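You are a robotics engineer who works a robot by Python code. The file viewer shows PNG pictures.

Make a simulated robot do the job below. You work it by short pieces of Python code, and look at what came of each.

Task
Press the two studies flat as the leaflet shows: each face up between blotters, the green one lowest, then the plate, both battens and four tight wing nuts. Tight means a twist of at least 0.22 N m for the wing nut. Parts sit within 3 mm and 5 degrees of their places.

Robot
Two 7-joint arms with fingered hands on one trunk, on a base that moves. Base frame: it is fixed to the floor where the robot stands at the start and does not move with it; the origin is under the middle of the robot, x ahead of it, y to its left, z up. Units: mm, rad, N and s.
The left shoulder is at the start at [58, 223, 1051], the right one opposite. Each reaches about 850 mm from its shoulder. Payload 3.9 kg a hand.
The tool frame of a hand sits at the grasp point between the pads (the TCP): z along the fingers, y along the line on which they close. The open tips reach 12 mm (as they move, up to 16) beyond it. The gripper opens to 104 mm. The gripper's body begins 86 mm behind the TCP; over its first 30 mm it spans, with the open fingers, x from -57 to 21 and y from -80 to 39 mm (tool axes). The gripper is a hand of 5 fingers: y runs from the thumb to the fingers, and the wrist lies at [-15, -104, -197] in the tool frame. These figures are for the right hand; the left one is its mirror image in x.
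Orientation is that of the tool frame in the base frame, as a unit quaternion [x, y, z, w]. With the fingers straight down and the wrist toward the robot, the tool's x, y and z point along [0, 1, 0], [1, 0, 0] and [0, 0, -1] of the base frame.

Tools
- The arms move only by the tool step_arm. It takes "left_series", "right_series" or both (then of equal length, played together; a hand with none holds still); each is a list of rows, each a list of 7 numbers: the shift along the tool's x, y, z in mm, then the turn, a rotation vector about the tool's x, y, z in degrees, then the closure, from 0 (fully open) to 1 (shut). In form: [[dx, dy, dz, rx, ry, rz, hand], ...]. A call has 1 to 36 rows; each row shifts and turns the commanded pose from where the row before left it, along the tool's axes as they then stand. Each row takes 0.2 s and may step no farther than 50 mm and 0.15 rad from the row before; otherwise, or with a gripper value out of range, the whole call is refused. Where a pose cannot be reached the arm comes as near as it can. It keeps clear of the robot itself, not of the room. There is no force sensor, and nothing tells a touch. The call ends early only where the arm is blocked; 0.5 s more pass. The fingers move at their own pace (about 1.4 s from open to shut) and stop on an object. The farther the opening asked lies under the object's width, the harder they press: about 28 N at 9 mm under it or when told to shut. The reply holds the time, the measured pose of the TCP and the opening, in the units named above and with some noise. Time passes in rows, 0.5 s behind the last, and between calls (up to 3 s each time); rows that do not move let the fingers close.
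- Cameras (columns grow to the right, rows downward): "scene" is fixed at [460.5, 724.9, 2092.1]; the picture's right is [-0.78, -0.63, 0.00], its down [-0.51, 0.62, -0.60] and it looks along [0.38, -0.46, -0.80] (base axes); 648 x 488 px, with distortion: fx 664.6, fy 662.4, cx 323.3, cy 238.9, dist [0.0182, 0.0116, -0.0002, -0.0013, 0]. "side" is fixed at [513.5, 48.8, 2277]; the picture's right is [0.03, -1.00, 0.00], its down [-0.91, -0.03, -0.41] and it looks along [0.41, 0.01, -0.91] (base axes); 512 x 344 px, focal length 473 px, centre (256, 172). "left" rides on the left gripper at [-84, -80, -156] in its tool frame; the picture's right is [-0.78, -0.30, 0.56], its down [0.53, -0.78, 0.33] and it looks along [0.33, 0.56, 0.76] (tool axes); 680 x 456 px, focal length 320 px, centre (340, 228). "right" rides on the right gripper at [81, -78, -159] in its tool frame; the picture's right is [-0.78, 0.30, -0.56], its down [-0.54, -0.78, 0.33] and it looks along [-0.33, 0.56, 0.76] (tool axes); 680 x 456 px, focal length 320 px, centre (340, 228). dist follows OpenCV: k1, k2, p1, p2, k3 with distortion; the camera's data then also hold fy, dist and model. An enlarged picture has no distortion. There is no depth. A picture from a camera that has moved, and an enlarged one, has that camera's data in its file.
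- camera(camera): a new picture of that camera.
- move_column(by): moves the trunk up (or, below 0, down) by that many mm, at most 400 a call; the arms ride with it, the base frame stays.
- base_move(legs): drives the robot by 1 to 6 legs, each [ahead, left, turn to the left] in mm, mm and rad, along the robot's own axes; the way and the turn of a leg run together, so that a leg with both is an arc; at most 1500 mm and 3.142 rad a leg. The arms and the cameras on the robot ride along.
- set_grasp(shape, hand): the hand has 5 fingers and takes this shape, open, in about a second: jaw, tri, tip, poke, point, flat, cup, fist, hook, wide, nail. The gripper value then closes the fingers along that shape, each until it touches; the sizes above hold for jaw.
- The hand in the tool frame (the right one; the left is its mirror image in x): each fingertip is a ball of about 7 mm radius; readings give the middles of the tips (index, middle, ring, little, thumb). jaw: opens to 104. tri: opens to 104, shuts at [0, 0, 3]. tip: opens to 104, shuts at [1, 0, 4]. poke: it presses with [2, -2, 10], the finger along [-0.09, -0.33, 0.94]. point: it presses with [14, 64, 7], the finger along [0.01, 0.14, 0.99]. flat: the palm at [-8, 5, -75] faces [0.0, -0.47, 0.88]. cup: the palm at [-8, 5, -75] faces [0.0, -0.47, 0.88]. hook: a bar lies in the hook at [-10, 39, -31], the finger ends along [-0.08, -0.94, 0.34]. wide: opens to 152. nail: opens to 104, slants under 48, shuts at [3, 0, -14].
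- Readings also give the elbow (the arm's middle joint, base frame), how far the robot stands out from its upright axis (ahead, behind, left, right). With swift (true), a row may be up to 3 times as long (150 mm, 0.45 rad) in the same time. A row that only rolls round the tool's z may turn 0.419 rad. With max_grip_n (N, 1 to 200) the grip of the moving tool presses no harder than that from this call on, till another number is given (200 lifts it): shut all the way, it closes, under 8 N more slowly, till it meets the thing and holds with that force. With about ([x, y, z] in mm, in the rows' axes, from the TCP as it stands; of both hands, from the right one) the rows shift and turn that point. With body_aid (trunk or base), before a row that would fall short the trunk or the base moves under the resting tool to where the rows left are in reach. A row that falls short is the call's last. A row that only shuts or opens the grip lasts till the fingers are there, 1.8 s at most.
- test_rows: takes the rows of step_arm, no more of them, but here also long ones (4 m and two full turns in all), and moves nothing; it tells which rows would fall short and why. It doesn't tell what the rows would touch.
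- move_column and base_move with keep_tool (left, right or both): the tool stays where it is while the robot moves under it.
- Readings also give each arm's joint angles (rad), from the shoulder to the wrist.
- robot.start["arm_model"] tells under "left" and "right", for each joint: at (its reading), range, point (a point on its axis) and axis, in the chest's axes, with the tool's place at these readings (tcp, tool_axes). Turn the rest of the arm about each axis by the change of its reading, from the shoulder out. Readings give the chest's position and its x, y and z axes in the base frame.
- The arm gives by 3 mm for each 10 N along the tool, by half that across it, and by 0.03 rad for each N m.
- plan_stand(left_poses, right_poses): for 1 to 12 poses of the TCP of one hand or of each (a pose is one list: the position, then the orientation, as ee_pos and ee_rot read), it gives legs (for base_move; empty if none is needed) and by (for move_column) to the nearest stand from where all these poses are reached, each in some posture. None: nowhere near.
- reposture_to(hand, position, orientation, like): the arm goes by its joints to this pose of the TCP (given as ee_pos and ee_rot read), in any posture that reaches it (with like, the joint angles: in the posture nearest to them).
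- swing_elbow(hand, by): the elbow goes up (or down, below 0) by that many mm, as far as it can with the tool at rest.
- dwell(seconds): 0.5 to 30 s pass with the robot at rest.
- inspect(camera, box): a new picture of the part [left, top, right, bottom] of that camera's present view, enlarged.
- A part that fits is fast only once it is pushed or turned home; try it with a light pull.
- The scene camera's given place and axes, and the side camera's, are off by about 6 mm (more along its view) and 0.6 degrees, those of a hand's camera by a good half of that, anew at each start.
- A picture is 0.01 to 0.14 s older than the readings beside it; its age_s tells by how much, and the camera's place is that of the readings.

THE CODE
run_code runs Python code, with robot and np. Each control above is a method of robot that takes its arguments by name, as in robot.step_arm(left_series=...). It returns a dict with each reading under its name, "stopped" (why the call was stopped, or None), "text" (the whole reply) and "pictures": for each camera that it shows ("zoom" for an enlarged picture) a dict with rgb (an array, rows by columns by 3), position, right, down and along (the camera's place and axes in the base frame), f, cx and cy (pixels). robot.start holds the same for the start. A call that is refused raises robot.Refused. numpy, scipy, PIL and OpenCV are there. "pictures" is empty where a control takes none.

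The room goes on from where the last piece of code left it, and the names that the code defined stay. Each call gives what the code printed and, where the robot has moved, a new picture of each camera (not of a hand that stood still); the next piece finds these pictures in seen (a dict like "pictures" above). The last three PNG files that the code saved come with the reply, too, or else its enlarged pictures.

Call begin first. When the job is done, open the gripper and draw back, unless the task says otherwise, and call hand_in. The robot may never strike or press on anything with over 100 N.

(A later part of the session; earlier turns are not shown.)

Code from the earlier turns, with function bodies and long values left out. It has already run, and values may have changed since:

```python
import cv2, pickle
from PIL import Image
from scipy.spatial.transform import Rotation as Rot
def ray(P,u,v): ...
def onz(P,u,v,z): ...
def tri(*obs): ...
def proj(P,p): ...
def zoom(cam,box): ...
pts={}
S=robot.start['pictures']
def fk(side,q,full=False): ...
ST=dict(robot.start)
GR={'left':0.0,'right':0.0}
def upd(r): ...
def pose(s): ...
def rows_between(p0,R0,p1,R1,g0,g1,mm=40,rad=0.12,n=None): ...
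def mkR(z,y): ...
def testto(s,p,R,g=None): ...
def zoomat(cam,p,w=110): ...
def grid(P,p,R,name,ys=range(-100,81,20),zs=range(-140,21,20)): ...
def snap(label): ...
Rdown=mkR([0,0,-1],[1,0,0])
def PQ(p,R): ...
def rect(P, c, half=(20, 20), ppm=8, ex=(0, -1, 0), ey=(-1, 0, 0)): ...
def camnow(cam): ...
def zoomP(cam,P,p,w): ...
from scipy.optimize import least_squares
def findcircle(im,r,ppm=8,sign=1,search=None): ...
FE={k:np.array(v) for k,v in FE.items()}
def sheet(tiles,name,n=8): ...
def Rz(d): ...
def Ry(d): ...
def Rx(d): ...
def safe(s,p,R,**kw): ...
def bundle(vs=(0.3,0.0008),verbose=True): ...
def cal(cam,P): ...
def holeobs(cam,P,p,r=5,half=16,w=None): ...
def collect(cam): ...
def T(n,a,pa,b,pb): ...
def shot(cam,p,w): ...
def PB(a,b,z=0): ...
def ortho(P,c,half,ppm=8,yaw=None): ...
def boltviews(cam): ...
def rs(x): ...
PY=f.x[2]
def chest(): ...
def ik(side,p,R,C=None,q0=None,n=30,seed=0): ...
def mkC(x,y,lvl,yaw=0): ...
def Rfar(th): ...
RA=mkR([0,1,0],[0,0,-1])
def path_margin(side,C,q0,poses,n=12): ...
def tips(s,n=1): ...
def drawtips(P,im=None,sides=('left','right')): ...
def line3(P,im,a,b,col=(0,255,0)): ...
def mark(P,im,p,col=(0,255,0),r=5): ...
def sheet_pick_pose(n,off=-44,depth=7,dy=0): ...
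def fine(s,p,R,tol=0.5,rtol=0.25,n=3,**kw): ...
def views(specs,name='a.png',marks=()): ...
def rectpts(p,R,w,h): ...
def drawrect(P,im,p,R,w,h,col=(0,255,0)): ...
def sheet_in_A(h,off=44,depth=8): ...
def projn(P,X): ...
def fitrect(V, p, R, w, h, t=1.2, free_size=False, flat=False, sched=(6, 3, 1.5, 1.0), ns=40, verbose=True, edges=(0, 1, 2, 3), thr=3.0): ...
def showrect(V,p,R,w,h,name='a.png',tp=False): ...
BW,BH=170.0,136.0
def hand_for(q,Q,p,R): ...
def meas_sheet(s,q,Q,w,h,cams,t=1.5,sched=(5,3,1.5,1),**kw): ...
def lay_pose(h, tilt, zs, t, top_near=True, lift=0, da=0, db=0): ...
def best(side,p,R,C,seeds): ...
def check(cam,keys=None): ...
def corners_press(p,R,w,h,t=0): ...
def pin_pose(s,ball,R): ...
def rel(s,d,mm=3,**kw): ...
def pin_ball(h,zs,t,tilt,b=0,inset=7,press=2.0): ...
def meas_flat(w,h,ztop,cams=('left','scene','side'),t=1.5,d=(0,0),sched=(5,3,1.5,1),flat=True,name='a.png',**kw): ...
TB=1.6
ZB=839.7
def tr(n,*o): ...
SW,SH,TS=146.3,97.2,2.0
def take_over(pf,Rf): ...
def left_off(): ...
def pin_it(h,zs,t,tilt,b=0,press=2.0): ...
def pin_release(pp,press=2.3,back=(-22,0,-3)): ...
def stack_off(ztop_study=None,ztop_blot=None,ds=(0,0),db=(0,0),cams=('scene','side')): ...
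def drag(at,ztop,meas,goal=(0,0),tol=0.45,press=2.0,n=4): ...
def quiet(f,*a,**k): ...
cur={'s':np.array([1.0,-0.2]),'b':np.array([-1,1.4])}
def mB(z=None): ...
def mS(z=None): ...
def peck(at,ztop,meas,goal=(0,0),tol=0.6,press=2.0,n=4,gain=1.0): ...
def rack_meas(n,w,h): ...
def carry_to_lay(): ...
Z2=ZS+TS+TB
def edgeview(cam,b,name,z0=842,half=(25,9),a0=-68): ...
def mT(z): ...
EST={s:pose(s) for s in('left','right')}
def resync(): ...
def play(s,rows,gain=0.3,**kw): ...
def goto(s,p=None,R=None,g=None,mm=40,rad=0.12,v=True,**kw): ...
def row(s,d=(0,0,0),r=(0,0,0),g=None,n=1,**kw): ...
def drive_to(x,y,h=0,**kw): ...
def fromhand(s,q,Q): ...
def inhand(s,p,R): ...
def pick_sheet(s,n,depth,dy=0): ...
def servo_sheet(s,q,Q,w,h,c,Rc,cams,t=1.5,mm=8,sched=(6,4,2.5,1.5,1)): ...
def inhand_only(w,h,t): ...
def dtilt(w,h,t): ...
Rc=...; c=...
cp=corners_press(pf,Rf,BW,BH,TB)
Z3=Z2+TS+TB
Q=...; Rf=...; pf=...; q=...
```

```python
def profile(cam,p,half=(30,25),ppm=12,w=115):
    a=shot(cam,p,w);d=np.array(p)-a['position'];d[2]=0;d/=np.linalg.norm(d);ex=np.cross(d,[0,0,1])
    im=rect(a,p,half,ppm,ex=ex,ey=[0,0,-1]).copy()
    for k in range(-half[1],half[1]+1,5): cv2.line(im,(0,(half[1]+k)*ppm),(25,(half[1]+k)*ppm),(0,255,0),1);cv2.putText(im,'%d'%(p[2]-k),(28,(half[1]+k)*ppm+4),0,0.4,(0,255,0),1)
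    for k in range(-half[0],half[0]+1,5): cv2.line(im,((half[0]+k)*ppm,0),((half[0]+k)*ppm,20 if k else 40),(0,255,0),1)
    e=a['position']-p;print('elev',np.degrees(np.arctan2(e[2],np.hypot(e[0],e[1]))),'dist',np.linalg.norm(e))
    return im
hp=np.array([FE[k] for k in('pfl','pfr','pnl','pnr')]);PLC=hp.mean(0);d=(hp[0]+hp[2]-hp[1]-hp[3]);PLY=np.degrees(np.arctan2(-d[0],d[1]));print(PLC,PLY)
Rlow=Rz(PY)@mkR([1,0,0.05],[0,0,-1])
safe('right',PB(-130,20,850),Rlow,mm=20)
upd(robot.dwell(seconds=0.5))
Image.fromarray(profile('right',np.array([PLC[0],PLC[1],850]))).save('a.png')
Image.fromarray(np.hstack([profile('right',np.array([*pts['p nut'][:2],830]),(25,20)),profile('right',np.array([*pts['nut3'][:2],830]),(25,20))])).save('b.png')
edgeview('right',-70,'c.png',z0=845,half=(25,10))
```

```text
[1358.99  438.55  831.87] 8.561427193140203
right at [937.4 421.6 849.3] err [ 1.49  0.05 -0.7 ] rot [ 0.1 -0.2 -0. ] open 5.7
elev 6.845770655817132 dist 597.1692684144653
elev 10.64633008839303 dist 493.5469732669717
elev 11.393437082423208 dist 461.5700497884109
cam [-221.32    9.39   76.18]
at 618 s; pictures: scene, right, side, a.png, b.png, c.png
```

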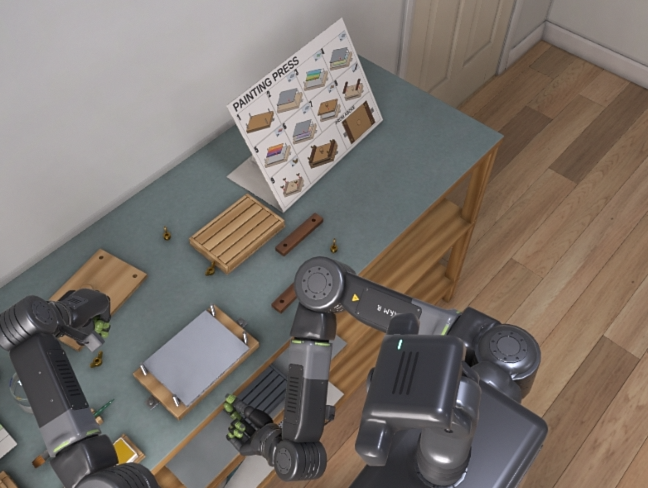

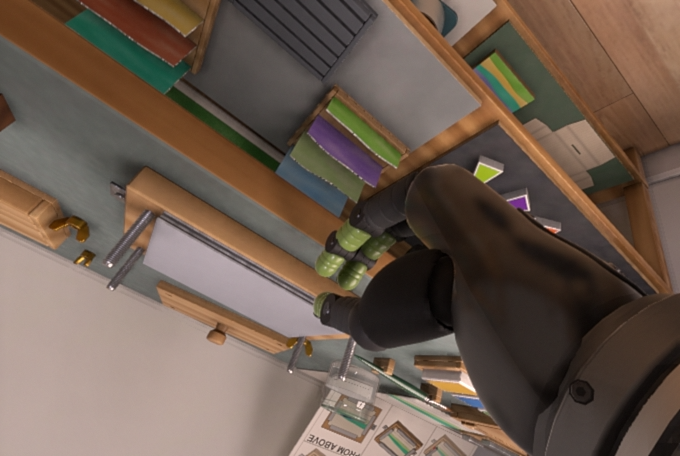

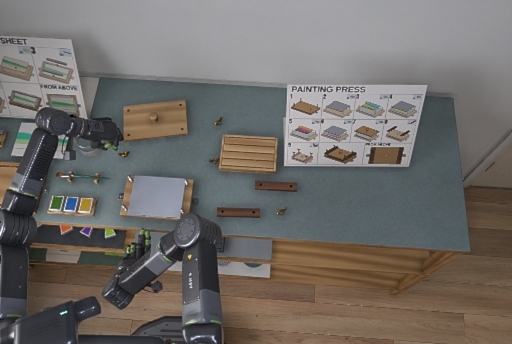

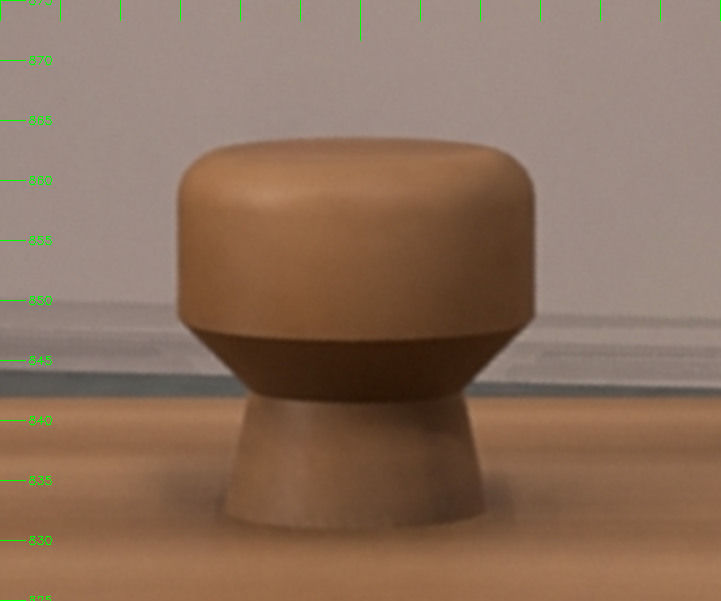

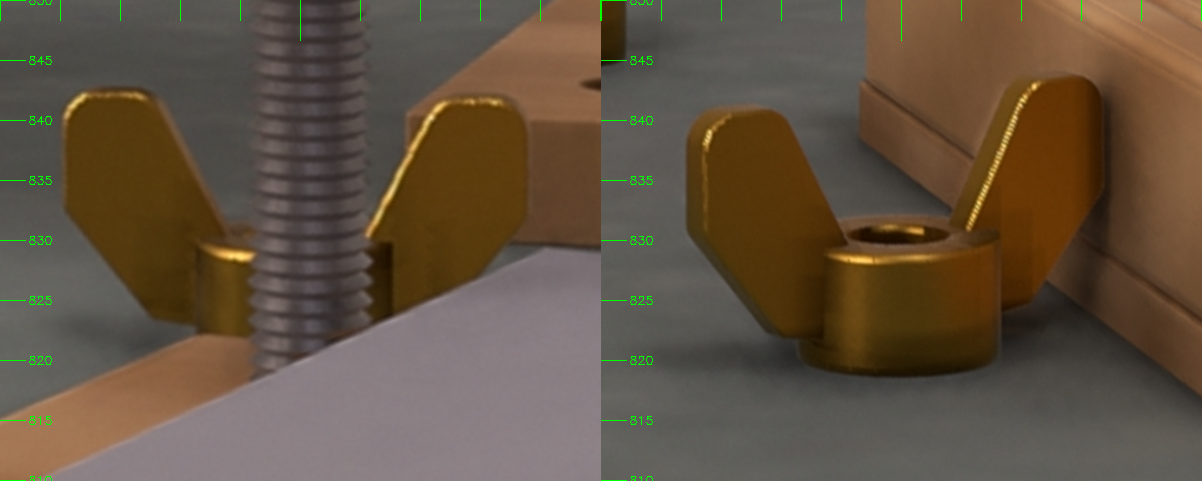

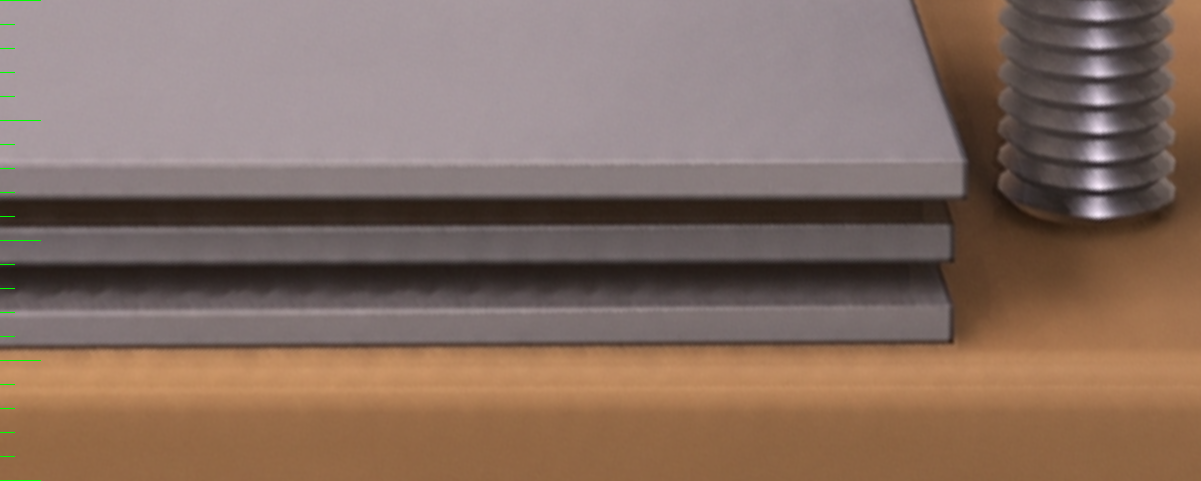

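```python
TS=1.6;Z2=ZB+3*1.6;Z3=ZB+5*1.6
row('right',[-10,0,90],n=4)
safe('right',[900,200,1050],RA,mm=30)
safe('right',[900,180,1100],Rdown,mm=30)
safe('left',[1030,560,1100],Rdown,mm=30)
upd(robot.set_grasp(shape='tri',hand='left'));GR['left']=0
play('left',[[0,0,0,0,0,0,0.45]]);print(ST['left_opening'])
upd(robot.move_column(by=-90));resync();print(ST['chest position'],ST['chest axes'],pose('left')[0],pose('right')[0])
drive_to(605,250)
kp=np.array([PLC[0]-1,PLC[1],856.5])
print(testto('left',kp+[0,0,60],Rdown));print(testto('left',kp,Rdown))
```

```text
SKIP [900, 200, 1050] right hand would fall short: row 4, 5, 6, 7, 8, 9, 10, 11, 12 (row 4: joint 4 at its end (1 is at the shoulder); short by 15.0 mm and 0.087 rad; another posture of the arm reaches the last pose; with body_aid the robot looks for a place from which the rows are in reach)
right fingertips at the last 
SKIP [900, 180, 1100] right hand would fall short: row 8, 9, 10, 11, 12, 13, 14, 15, 16, 17, 18, 19, 20, 21, 22, 23 (row 8: joint 6, 7 at its end (1 is at the shoulder); short by 4.0 mm and 0.052 rad; another posture of the arm reaches the last pose; with body_aid the robot looks for a place from which the rows are in re
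left at [1027.8  561.  1098.9] err [-2.2  1.  -1.1] rot [-0.3 -0.3  0.5] open 0.3
57.2
[532.5, 398.9, 1047.1] [[0.9831, 0.0028, -0.1829], [-0.003, 1.0, -0.001], [0.1829, 0.0016, 0.9831]] [1027.9  559.7 1011.5] [927.  420.8 849.9]
STOPPED: stopped in leg 1: the robot was blocked (the scanner: something stands in an arm's way); the commanded pose is now the measured one
robot [540.9, 353.9, 0.005] chest [563.9, 352.9, 1047.2]
left hand would fall short: row 8 (row 8: the arm is stretched; short by 40.0 mm and 0.0 rad; no clear posture reaches the last pose from here; it does with the base 100.0 mm ahead and 0.0 to the left; it does with the tool turned by [0.0, -0.524, 0.0] rad about the base axes; with body_aid the robot looks for a place from which the rows are in reach)
left fingertips at the last pose, as now bent (base frame): [[1394.0, 430.0, 914.0], [1393.0, 447.0, 914.0], [1351.0, 463.0, 974.0], [1350.0, 475.0, 979.0], [1322.0, 438.0, 915.0]]
left hand would fall short: row 8 (row 8: the arm is stretched; short by 37.0 mm and 0.0 rad; the last pose is in reach with the trunk moved by -100.0 mm; with body_aid the robot looks for a place from which the rows are in reach)
left fingertips at the last pose, as now bent (base frame): [[1394.0, 430.0, 854.0], [1393.0, 447.0, 854.0], [1351.0, 463.0, 914.0], [1350.0, 475.0, 919.0], [1322.0, 438.0, 855.0]]
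at 631 s; pictures: scene, right, left, side
```

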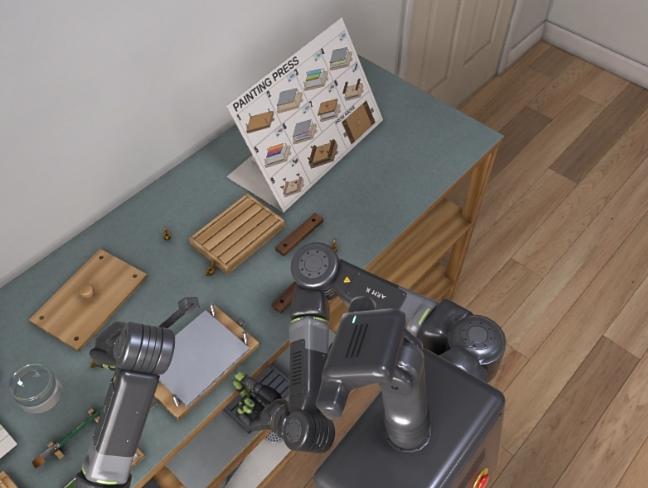

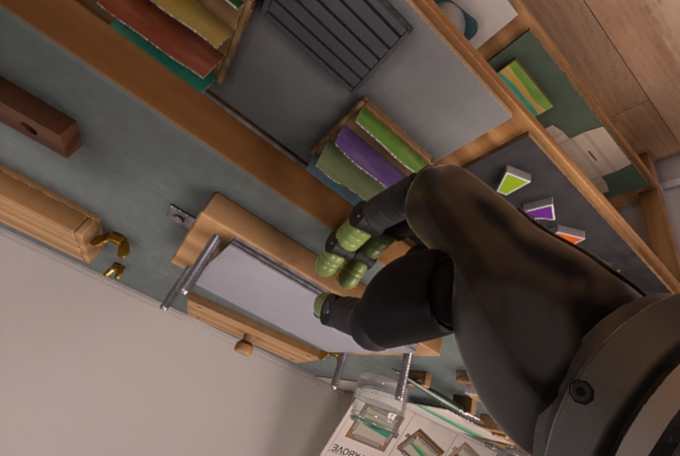

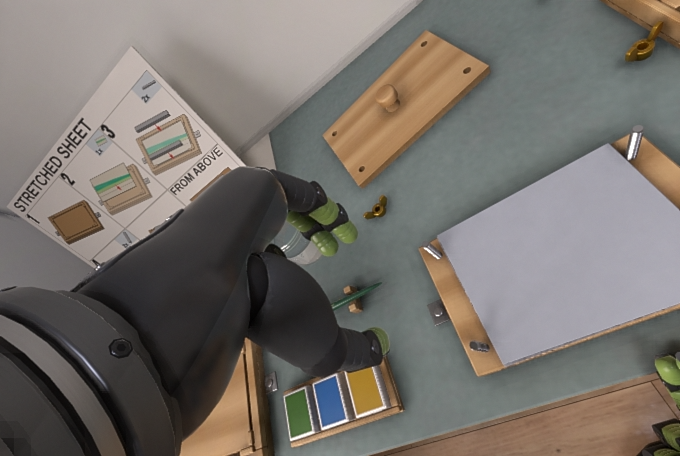

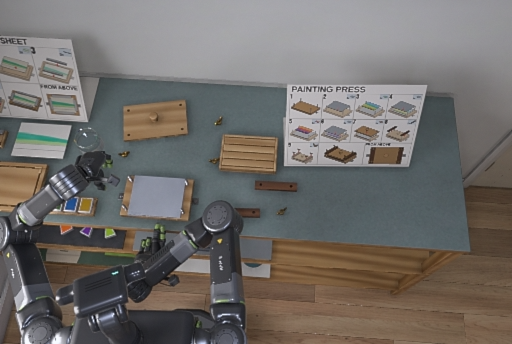

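```python
print(pose('right')[0],tips('right'))
def safe(s,p,R,**kw):
    t=testto(s,p,R)
    if not t.startswith('every row'): raise RuntimeError(f'{s} {p}: '+t[:400])
    r=goto(s,p,R,**kw)
    if r.get('stopped'): raise RuntimeError(r['stopped'])
    return True
def drive_to(x,y,h=0,**kw):
    X,Y,Hd=ST['robot x, y, heading'];d=Rz(-np.degrees(Hd))[:2,:2]@[x-X,y-Y]
    legs=[[float(d[0]),float(d[1]),0.0]]
    if abs(h-Hd)>0.02: legs.append([0.0,0.0,float(h-Hd)])
    r=upd(robot.base_move(legs=legs,**kw));resync();print('robot',ST['robot x, y, heading'],'chest',ST['chest position'])
    if r.get('stopped'): raise RuntimeError(r['stopped'])
p,R=pose('right')
safe('right',p+[-5,0,140],R,mm=25)
cur['t']=np.array([-0.9,-0.4]);print('top blotter',mT(Z3),cur['yaw'])
print(testto('right',[1030,230,1030],RA))
```

```text
[956.5 377.2 849.6] [[960.31 367.75 839.64]
 [960.88 385.75 839.2 ]
 [902.47 405.04 854.63]
 [895.99 416.26 854.56]
 [959.58 377.41 861.45]]
right at [949.9 377.2 988.4] err [-1.6  0.  -1.2] rot [ 0.1 -0.2  0.1] open 6.4
top blotter [-0.56 -0.54] -0.1420333627684623
right hand would fall short: row 4 (row 4: joint 4 at its end (1 is at the shoulder); short by 6.0 mm and 0.052 rad; another posture of the arm reaches the last pose; with body_aid the robot looks for a place from which the rows are in reach)
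right fingertips at the last pose, as now bent (base frame): [[1040.0, 233.0, 1022.0], [1022.0, 233.0, 1021.0], [1006.0, 174.0, 1039.0], [995.0, 167.0, 1040.0], [1030.0, 233.0, 1044.0]]
at 633 s; pictures: scene, right, side, a.png
```

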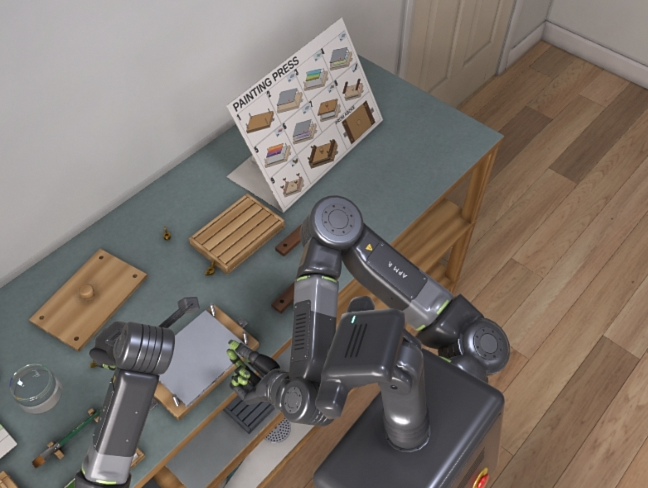

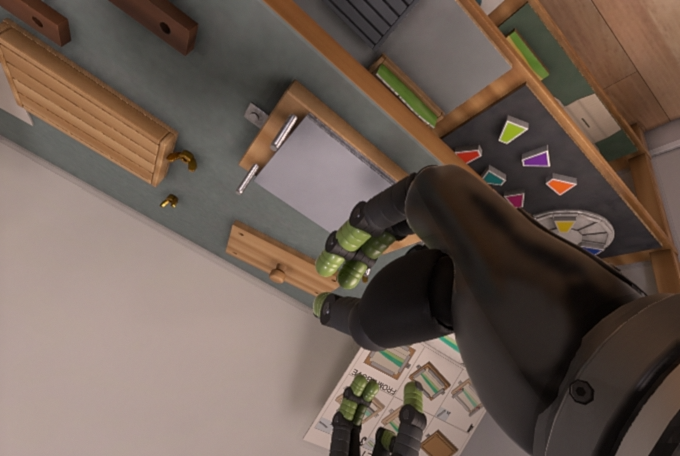

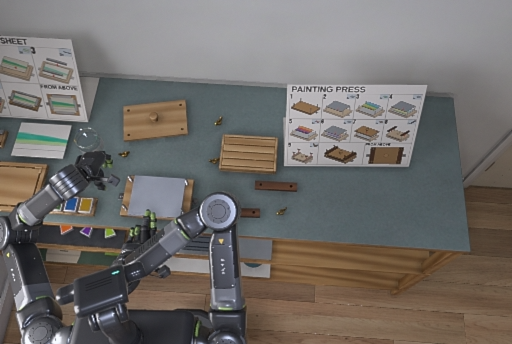

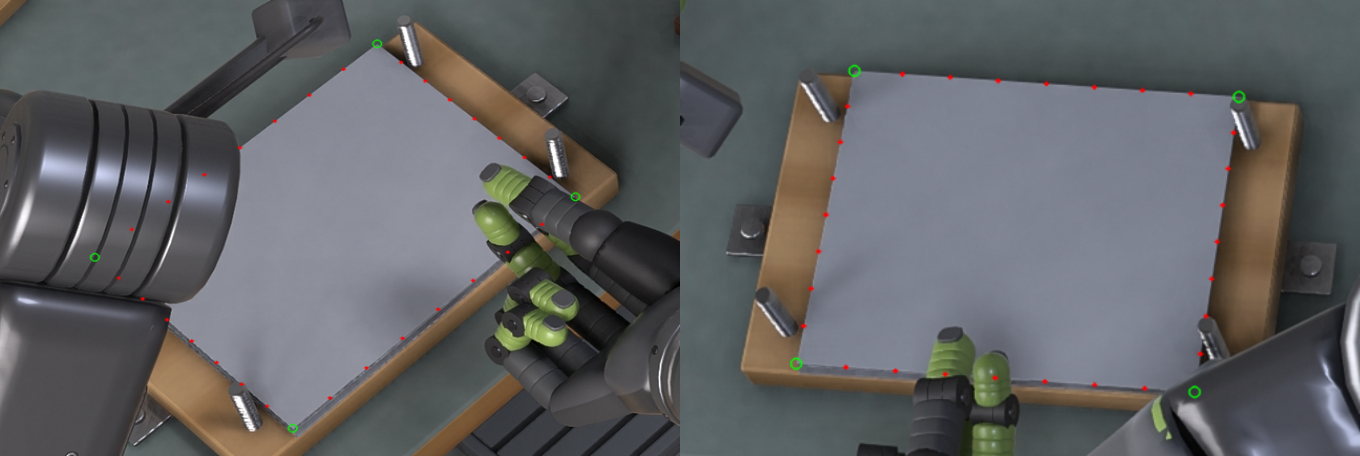

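```python
p,R=pose('right')
safe('right',[1070,300,1010],Rz(15)@R,mm=25)
safe('right',[1060,260,1020],RA,mm=25)
safe('right',[1000,150,1060],Rdown,mm=30)
print(ST['right_joint angles'],ST['right_elbow'],ST['left_elbow'])
drive_to(608,260)
print(testto('left',kp+[0,0,60],Rdown));print(testto('left',kp,Rdown))
```

```text
right at [1069.7  297.5 1009.2] err [-0.3 -2.5 -0.8] rot [ 0.  -0.3 -0.1] open 6.4
right at [1060.   260.3 1022. ] err [0.  0.3 2. ] rot [ 0.2  0.2 -0.3] open 6.4
right at [1000.8  149.  1059.7] err [ 0.8 -1.  -0.3] rot [-0.1  0.2  0.2] open 6.4
[2.354, 0.946, -1.529, 2.033, -1.59, 1.59, -2.056] [773.3, -124.9, 1162.1] [880.3, 737.9, 1005.1]
robot [602.5, 260.5, 0.005] chest [629.6, 258.0, 1047.0]
every row is in reach
left fingertips at the last pose, as now bent (base frame): [[1393.0, 431.0, 913.0], [1393.0, 448.0, 912.0], [1351.0, 464.0, 972.0], [1350.0, 476.0, 977.0], [1322.0, 439.0, 913.0]]
every row is in reach
left fingertips at the last pose, as now bent (base frame): [[1393.0, 431.0, 853.0], [1393.0, 448.0, 853.0], [1351.0, 464.0, 913.0], [1350.0, 476.0, 918.0], [1322.0, 439.0, 854.0]]
at 645 s; pictures: scene, right, left, side
```

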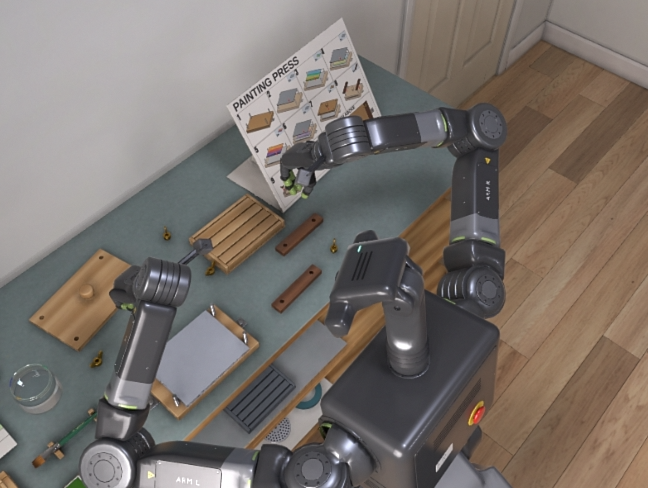

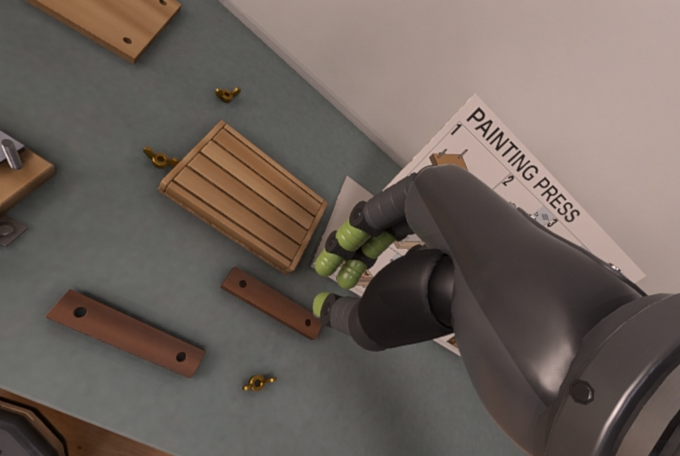

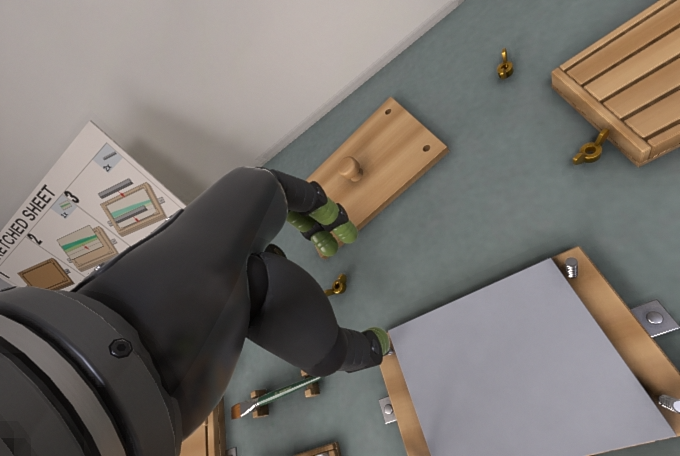

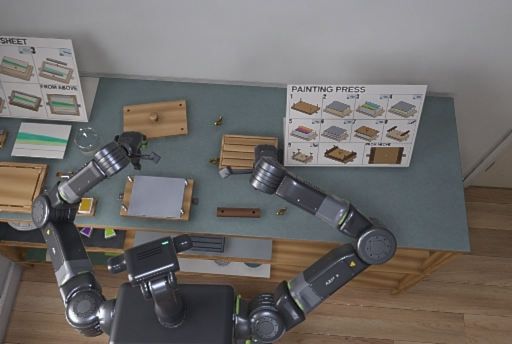

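```python
safe('left',kp+[0,0,60],Rdown,mm=25);print(ST['left_elbow'])
goto('left',kp+[0,0,25],Rdown,mm=12);print(ST['left_elbow'])
goto('left',kp,Rdown,mm=8);print(ST['left_elbow'],ST['left_joint angles'])
views([('left',kp,300),('right',kp,120)],marks=[[PLC[0],PLC[1],862]])
```

```text
left at [1358.2  437.   916.4] err [ 0.21 -1.55 -0.1 ] rot [-0.1  0.1  0.1] open 57.2
[984.7, 560.1, 1022.3]
left at [1358.7  440.3  880.4] err [ 0.71  1.75 -1.1 ] rot [-0.2  0.   0.2] open 57.2
[980.5, 564.7, 1000.7]
left at [1358.1  439.4  855.9] err [ 0.11  0.85 -0.6 ] rot [-0.2  0.   0.2] open 57.2
[977.4, 566.8, 986.5] [1.539, 0.309, -0.976, 0.888, 0.789, -1.246, 0.461]
at 650 s; pictures: scene, left, side, a.png
```

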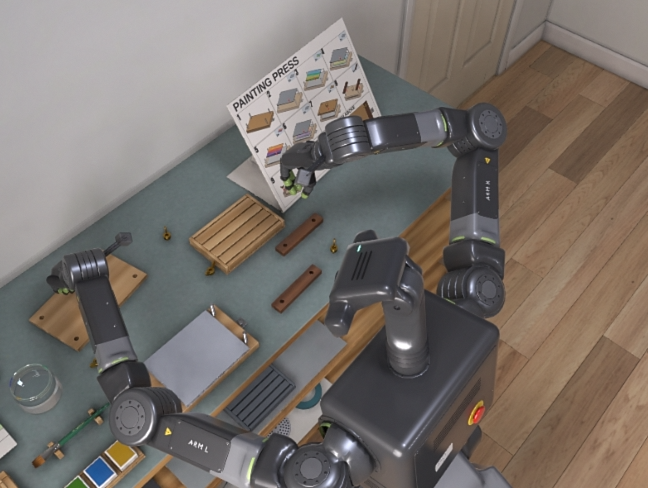

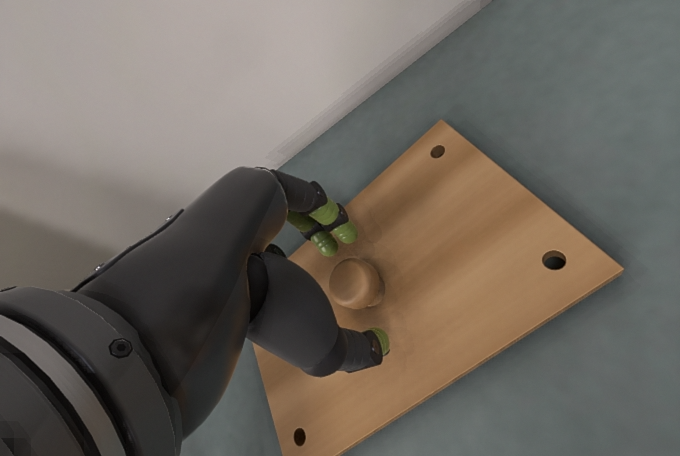

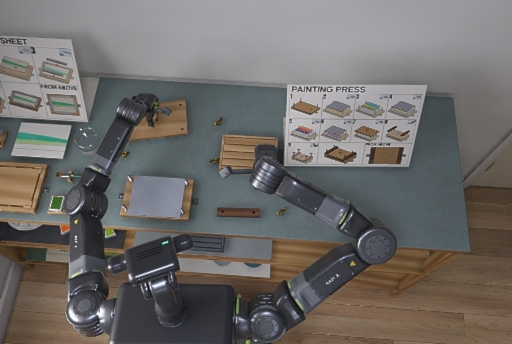

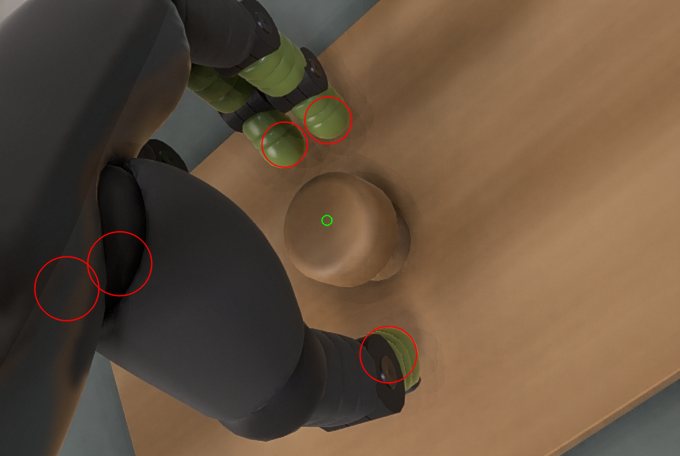

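```python
play('left',[[0,0,0,0,0,0,1.0]],max_grip_n=25)
upd(robot.dwell(seconds=0.5));print(ST['left_opening'],ST['left_fingertips'])
row('left',[0,0,30],n=5)
upd(robot.dwell(seconds=0.5));print(ST['left_opening'],ST['left_fingertips'],pose('left')[0])
PH={'fl':(50,93),'fr':(50,-93),'nl':(-50,93),'nr':(-50,-93)}
def hole_rays(cam,p,R,holes,r=5.1,half=14):
    P=cal(cam,S[cam] if cam in('side','scene') else camnow(cam));out=[];tiles=[]
    for k,h in holes.items():
        x=p+R@[h[0],h[1],0];a=zoomP(cam,P,x,P['rgb'].shape[1]/5.9)
        if a is None: continue
        a=cal(cam,a);ex=R@[0,-1,0];ey=R@[-1,0,0];im=rect(a,x,(half,half),8,ex,ey)
        c,rr,s,e=findcircle(im,r);n=(im.shape[0]-1)/2
        ok=s>0.3 and e<0.12 and abs(rr-r)<0.45 and (im.sum(2)==0).mean()<0.25
        if ok:
            y=x+ex*(c[0]-n)/8+ey*(c[1]-n)/8;d=y-a['position'];out.append((cam,k,a['position'],d/np.linalg.norm(d)))
        im=im.copy();cv2.circle(im,(int(c[0]*16),int(c[1]*16)),int(rr*8*16),(0,255,0) if ok else (255,0,0),1,cv2.LINE_AA,4)
        im=cv2.resize(im,(200,200),interpolation=cv2.INTER_AREA);cv2.putText(im,f'{cam} {k} {s:.2f} {e:.2f}',(2,12),0,0.4,(255,255,0),1);tiles.append(im)
    return out,tiles
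def fit_holes(p,R,holes,cams,prior=(5,0.05),name='a.png',half=14,r=5.1):
    rays=[];tiles=[]
    for c in cams:
        o,t=hole_rays(c,p,R,holes,half=half,r=r);rays+=o;tiles+=t
    W={'scene':0.12,'side':0.12,'left':0.6,'right':0.6}
    def res(x):
        RR=Rot.from_rotvec(x[3:]).as_matrix()@R;out=[]
        for c,k,o,d in rays:
            v=p+x[:3]+RR@[*holes[k],0]-o;out+=list((v-d*(v@d))/W[c])
        return np.array(out+list(x[:3]/prior[0])+list(x[3:]/prior[1]))
    f=least_squares(res,np.zeros(6),loss='soft_l1',f_scale=2,x_scale=[1,1,1,.01,.01,.01])
    if tiles: sheet(tiles,name,6)
    print('holes used',[c[:2]+':'+k for c,k,_,_ in rays],'res',[round(float(np.linalg.norm(f.fun[3*i:3*i+3])*W[rays[i][0]]),1) for i in range(len(rays))])
    return p+f.x[:3],Rot.from_rotvec(f.x[3:]).as_matrix()@R
pp,Rp=fit_holes(PLC+[0,0,30],Rz(PLY),PH,['scene','side','left','right'])
print(pp,np.degrees(Rot.from_matrix(Rp).as_rotvec()))
```

```text
18.5 [[-9.5, 15.2, 3.8], [9.0, 16.7, 3.3], [24.1, -6.4, -63.8], [36.1, -7.0, -69.7], [0.1, -18.7, 2.7]]
17.3 [[-9.5, 15.2, 3.8], [9.0, 16.7, 3.3], [24.7, -4.7, -64.7], [36.7, -5.2, -70.2], [0.1, -18.7, 2.7]] [1359.2  441.   885.3]
holes used ['sc:fl', 'sc:nl', 'sc:nr', 'si:fr', 'si:nr', 'le:fr', 'le:nl', 'le:nr', 'ri:nr'] res [0.0, 0.0, 0.1, 0.0, 0.1, 1.5, 0.9, 1.0, 0.6]
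[1358.88  439.83  860.71] [1.51 0.36 8.65]
at 655 s; pictures: scene, left, side, a.png
```

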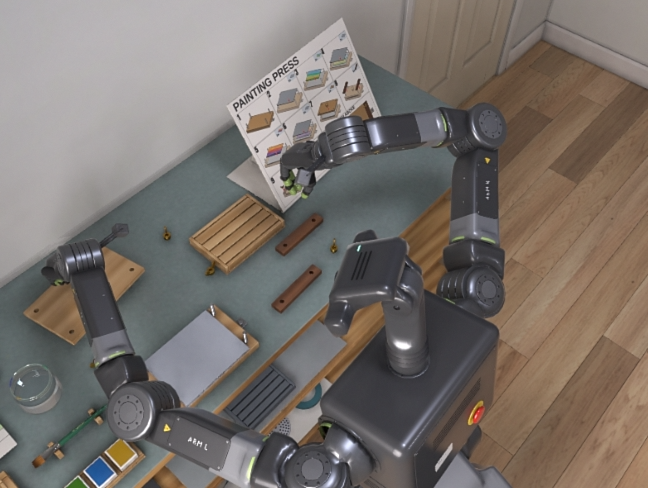

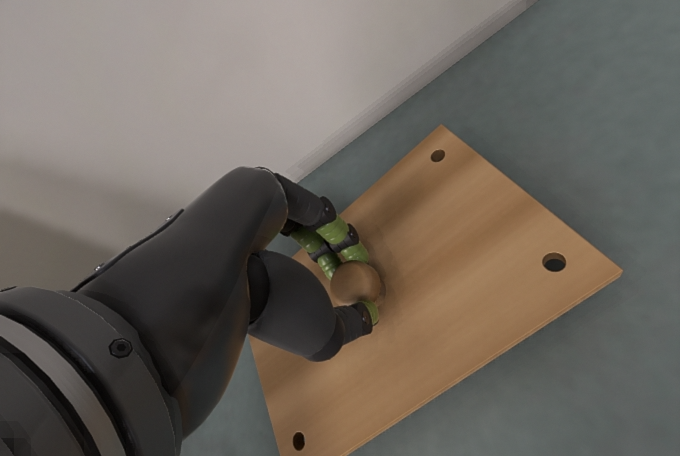

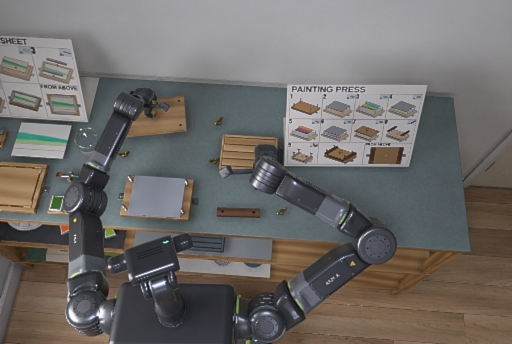

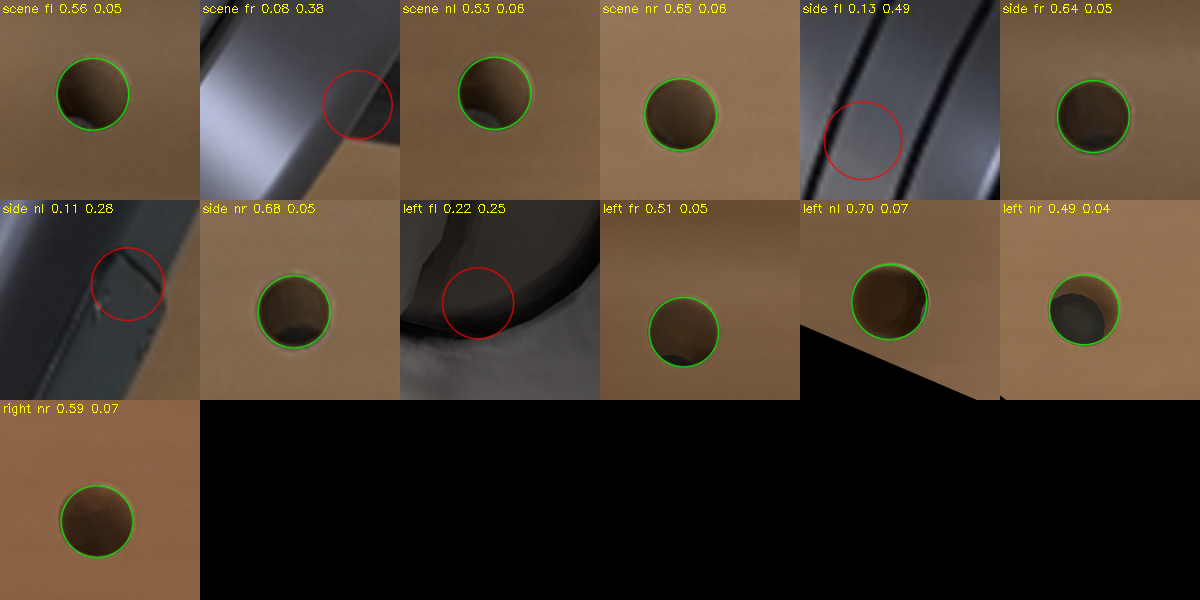

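```python
import inspect as _i
for s in ('left','right'): print(s,pose(s)[0],EST[s][0],ST[s+'_joint angles'],ST[s+'_opening'])
print(ST['trunk travel left (down, up)'],ST['chest position'],ST['robot x, y, heading'])
q,Q=inhand('left',pp,Rp);print(q,Rot.from_matrix(Q@Rdown).as_rotvec(degrees=True))
views([('scene',pp,350),('side',pp,350),('left',pp,300)])
```

```text
left [1359.2  441.   885.3] [1358.34  439.58  886.  ] [1.588, 0.3, -0.96, 0.876, 0.799, -1.29, 0.433] 17.3
right [1067.    55.4 1060.8] [1065.6   57.2 1061.1] [2.354, 0.948, -1.527, 2.039, -1.588, 1.592, -2.053] 6.4
[-167.0, 224.0] [631.4, 258.3, 1048.6] [602.4, 260.5, 0.005]
[ 0.26  0.52 25.29] [ 0.4   1.52 -8.68]
at 655 s; pictures: a.png
```

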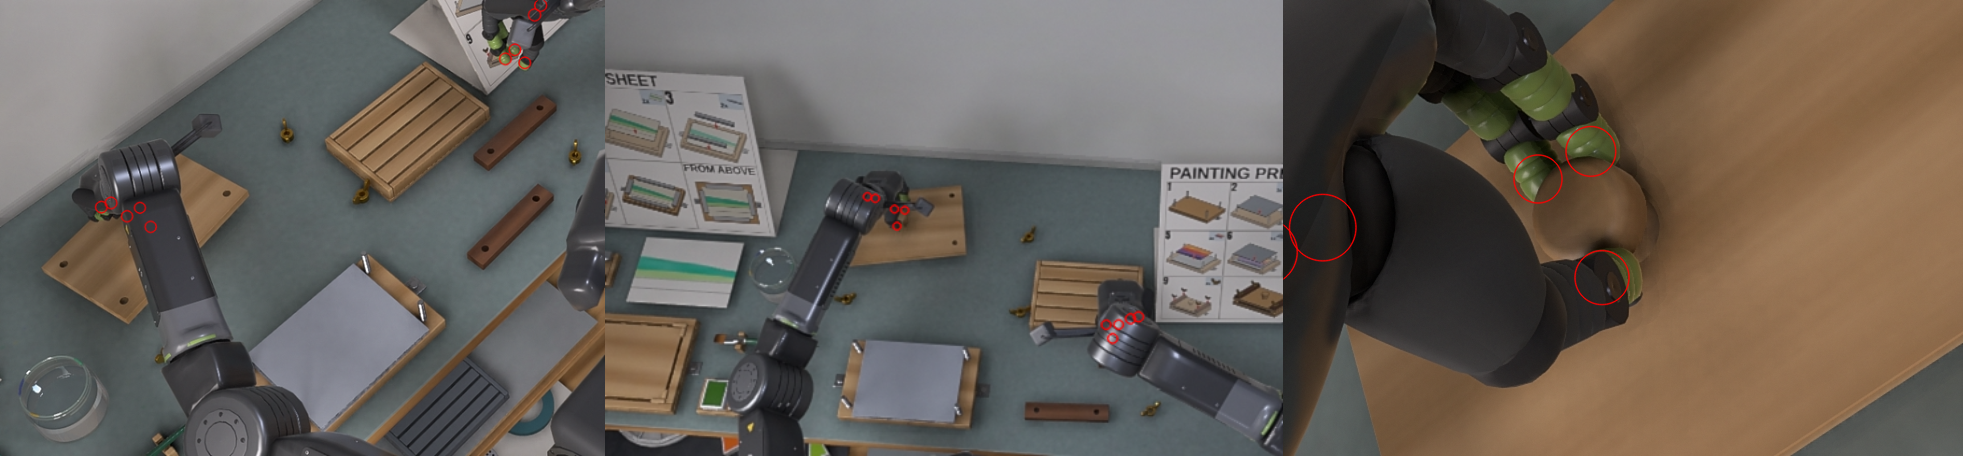

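```python
r=upd(robot.move_column(by=60));resync();print(r['text'][:300]);print(pose('left')[0],ST['chest position'])
if not r.get('stopped'):
    drive_to(530,260,0)
    print(pose('left')[0],pose('right')[0])
    r=upd(robot.move_column(by=30));resync();print(pose('left')[0],ST['chest position'],ST['left_joint angles'])
p_,R_=fromhand('left',q,Q);print(p_)
views([('scene',p_,350),('side',p_,350),('left',p_,300)])
```

```text
time_s: 656.4
left_ee_pos: [1359.2, 438.8, 945.2]
left_ee_rot: [0.709, 0.705, 0.0, -0.002]
left_opening: 17.3
left_shape: tri
left_fingertips: [[-9.5, 15.2, 3.8], [9.0, 16.7, 3.3], [24.7, -4.7, -64.7], [36.7, -5.2, -70.2], [0.1, -18.7, 2.7]]
left_joint angles: [1.473, 0.119, -0.56, 0.644, 0.468, -1.
[1359.2  438.8  945.2] [607.1, 257.6, 1109.4]
robot [532.7, 258.9, 0.003] chest [535.2, 256.5, 1107.9]
[1286.2  440.6  945.8] [ 994.2   55.6 1120.6]
[1286.7  439.   974.5] [525.1, 256.3, 1139.2] [1.471, 0.042, -0.363, 0.517, 0.297, -1.244, 0.138]
[1287.15  439.33  949.21]
at 659 s; pictures: scene, right, left, side, a.png
```

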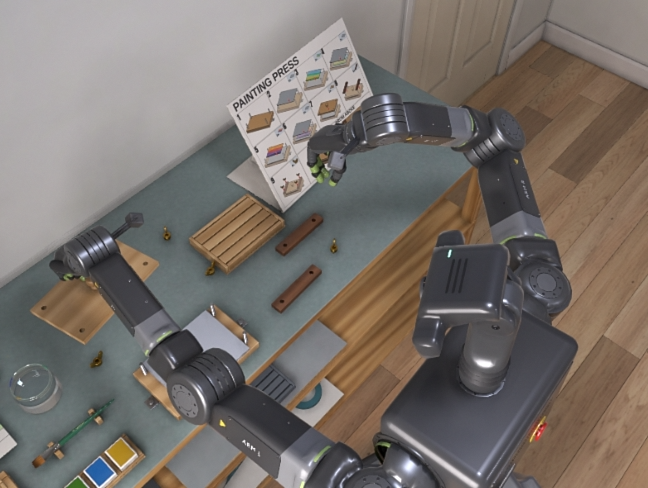

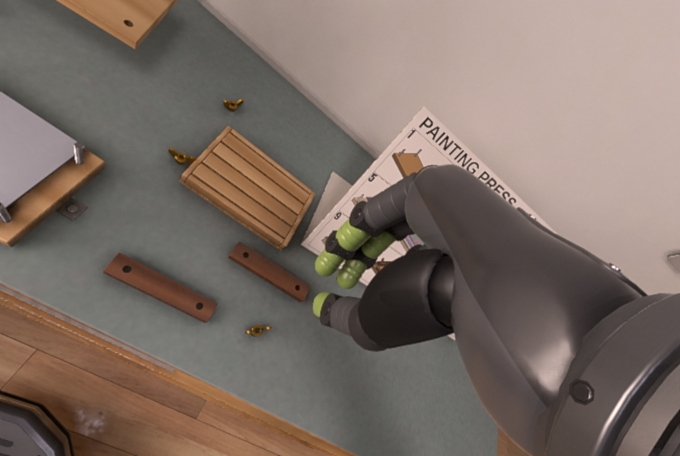

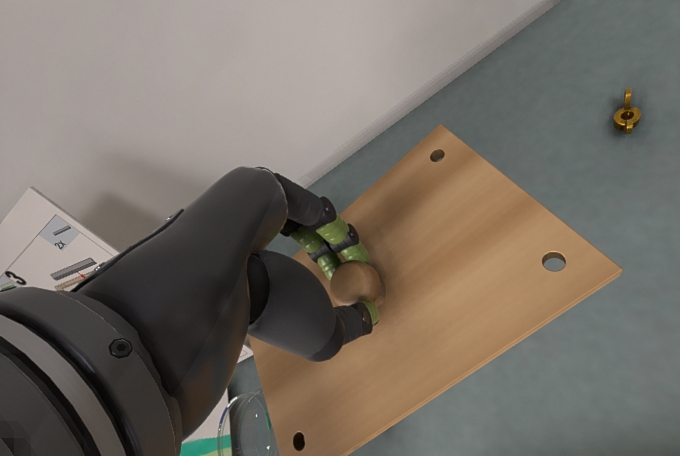

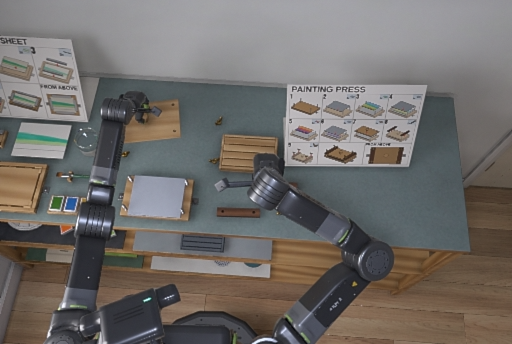

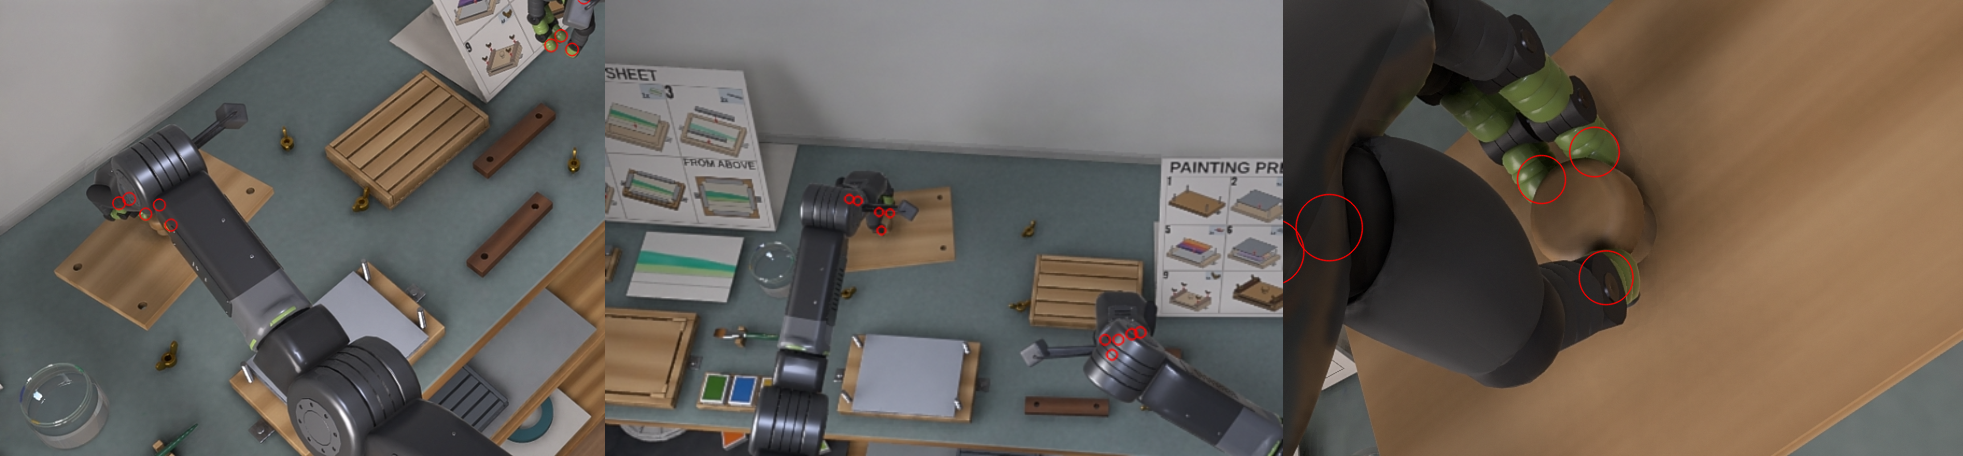

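```python
RP=Rz(PY)
ph,Rh=hand_for(q,Q,PB(0,0,945),RP)
safe('left',ph,Rh,mm=25,rad=0.06)
ph,Rh=hand_for(q,Q,PB(0,0,912),RP)
safe('left',ph,Rh,mm=12,rad=0.06)
p_,R_=fromhand('left',q,Q)
pp,Rp=fit_holes(p_,R_,PH,['scene','side','left','right'],name='b.png')
print(p_,pp,pp-PB(0,0,0),Rot.from_matrix(Rp@RP.T).as_rotvec(degrees=True))
views([('scene',p_,200),('side',p_,150),('left',p_,600)])
```

```text
left at [1062.8  396.5  971. ] err [-1.36  0.57  0.72] rot [ 0.1 -0.   0.4] open 15.9
left at [1062.8  396.7  937.8] err [-1.36  0.77  0.52] rot [ 0.1 -0.1 -0.3] open 15.5
holes used ['sc:fl', 'sc:fr', 'sc:nl', 'sc:nr', 'si:fr', 'si:nr', 'le:fr', 'le:nl', 'le:nr', 'ri:fr'] res [0.1, 0.0, 0.1, 0.1, 0.1, 0.1, 0.9, 0.3, 0.8, 0.2]
[1064.41  395.64  912.16] [1063.16  395.24  912.34] [ -1.66  -0.15 912.34] [-1.2   1.2   1.87]
at 663 s; pictures: scene, left, side, b.png, a.png
```

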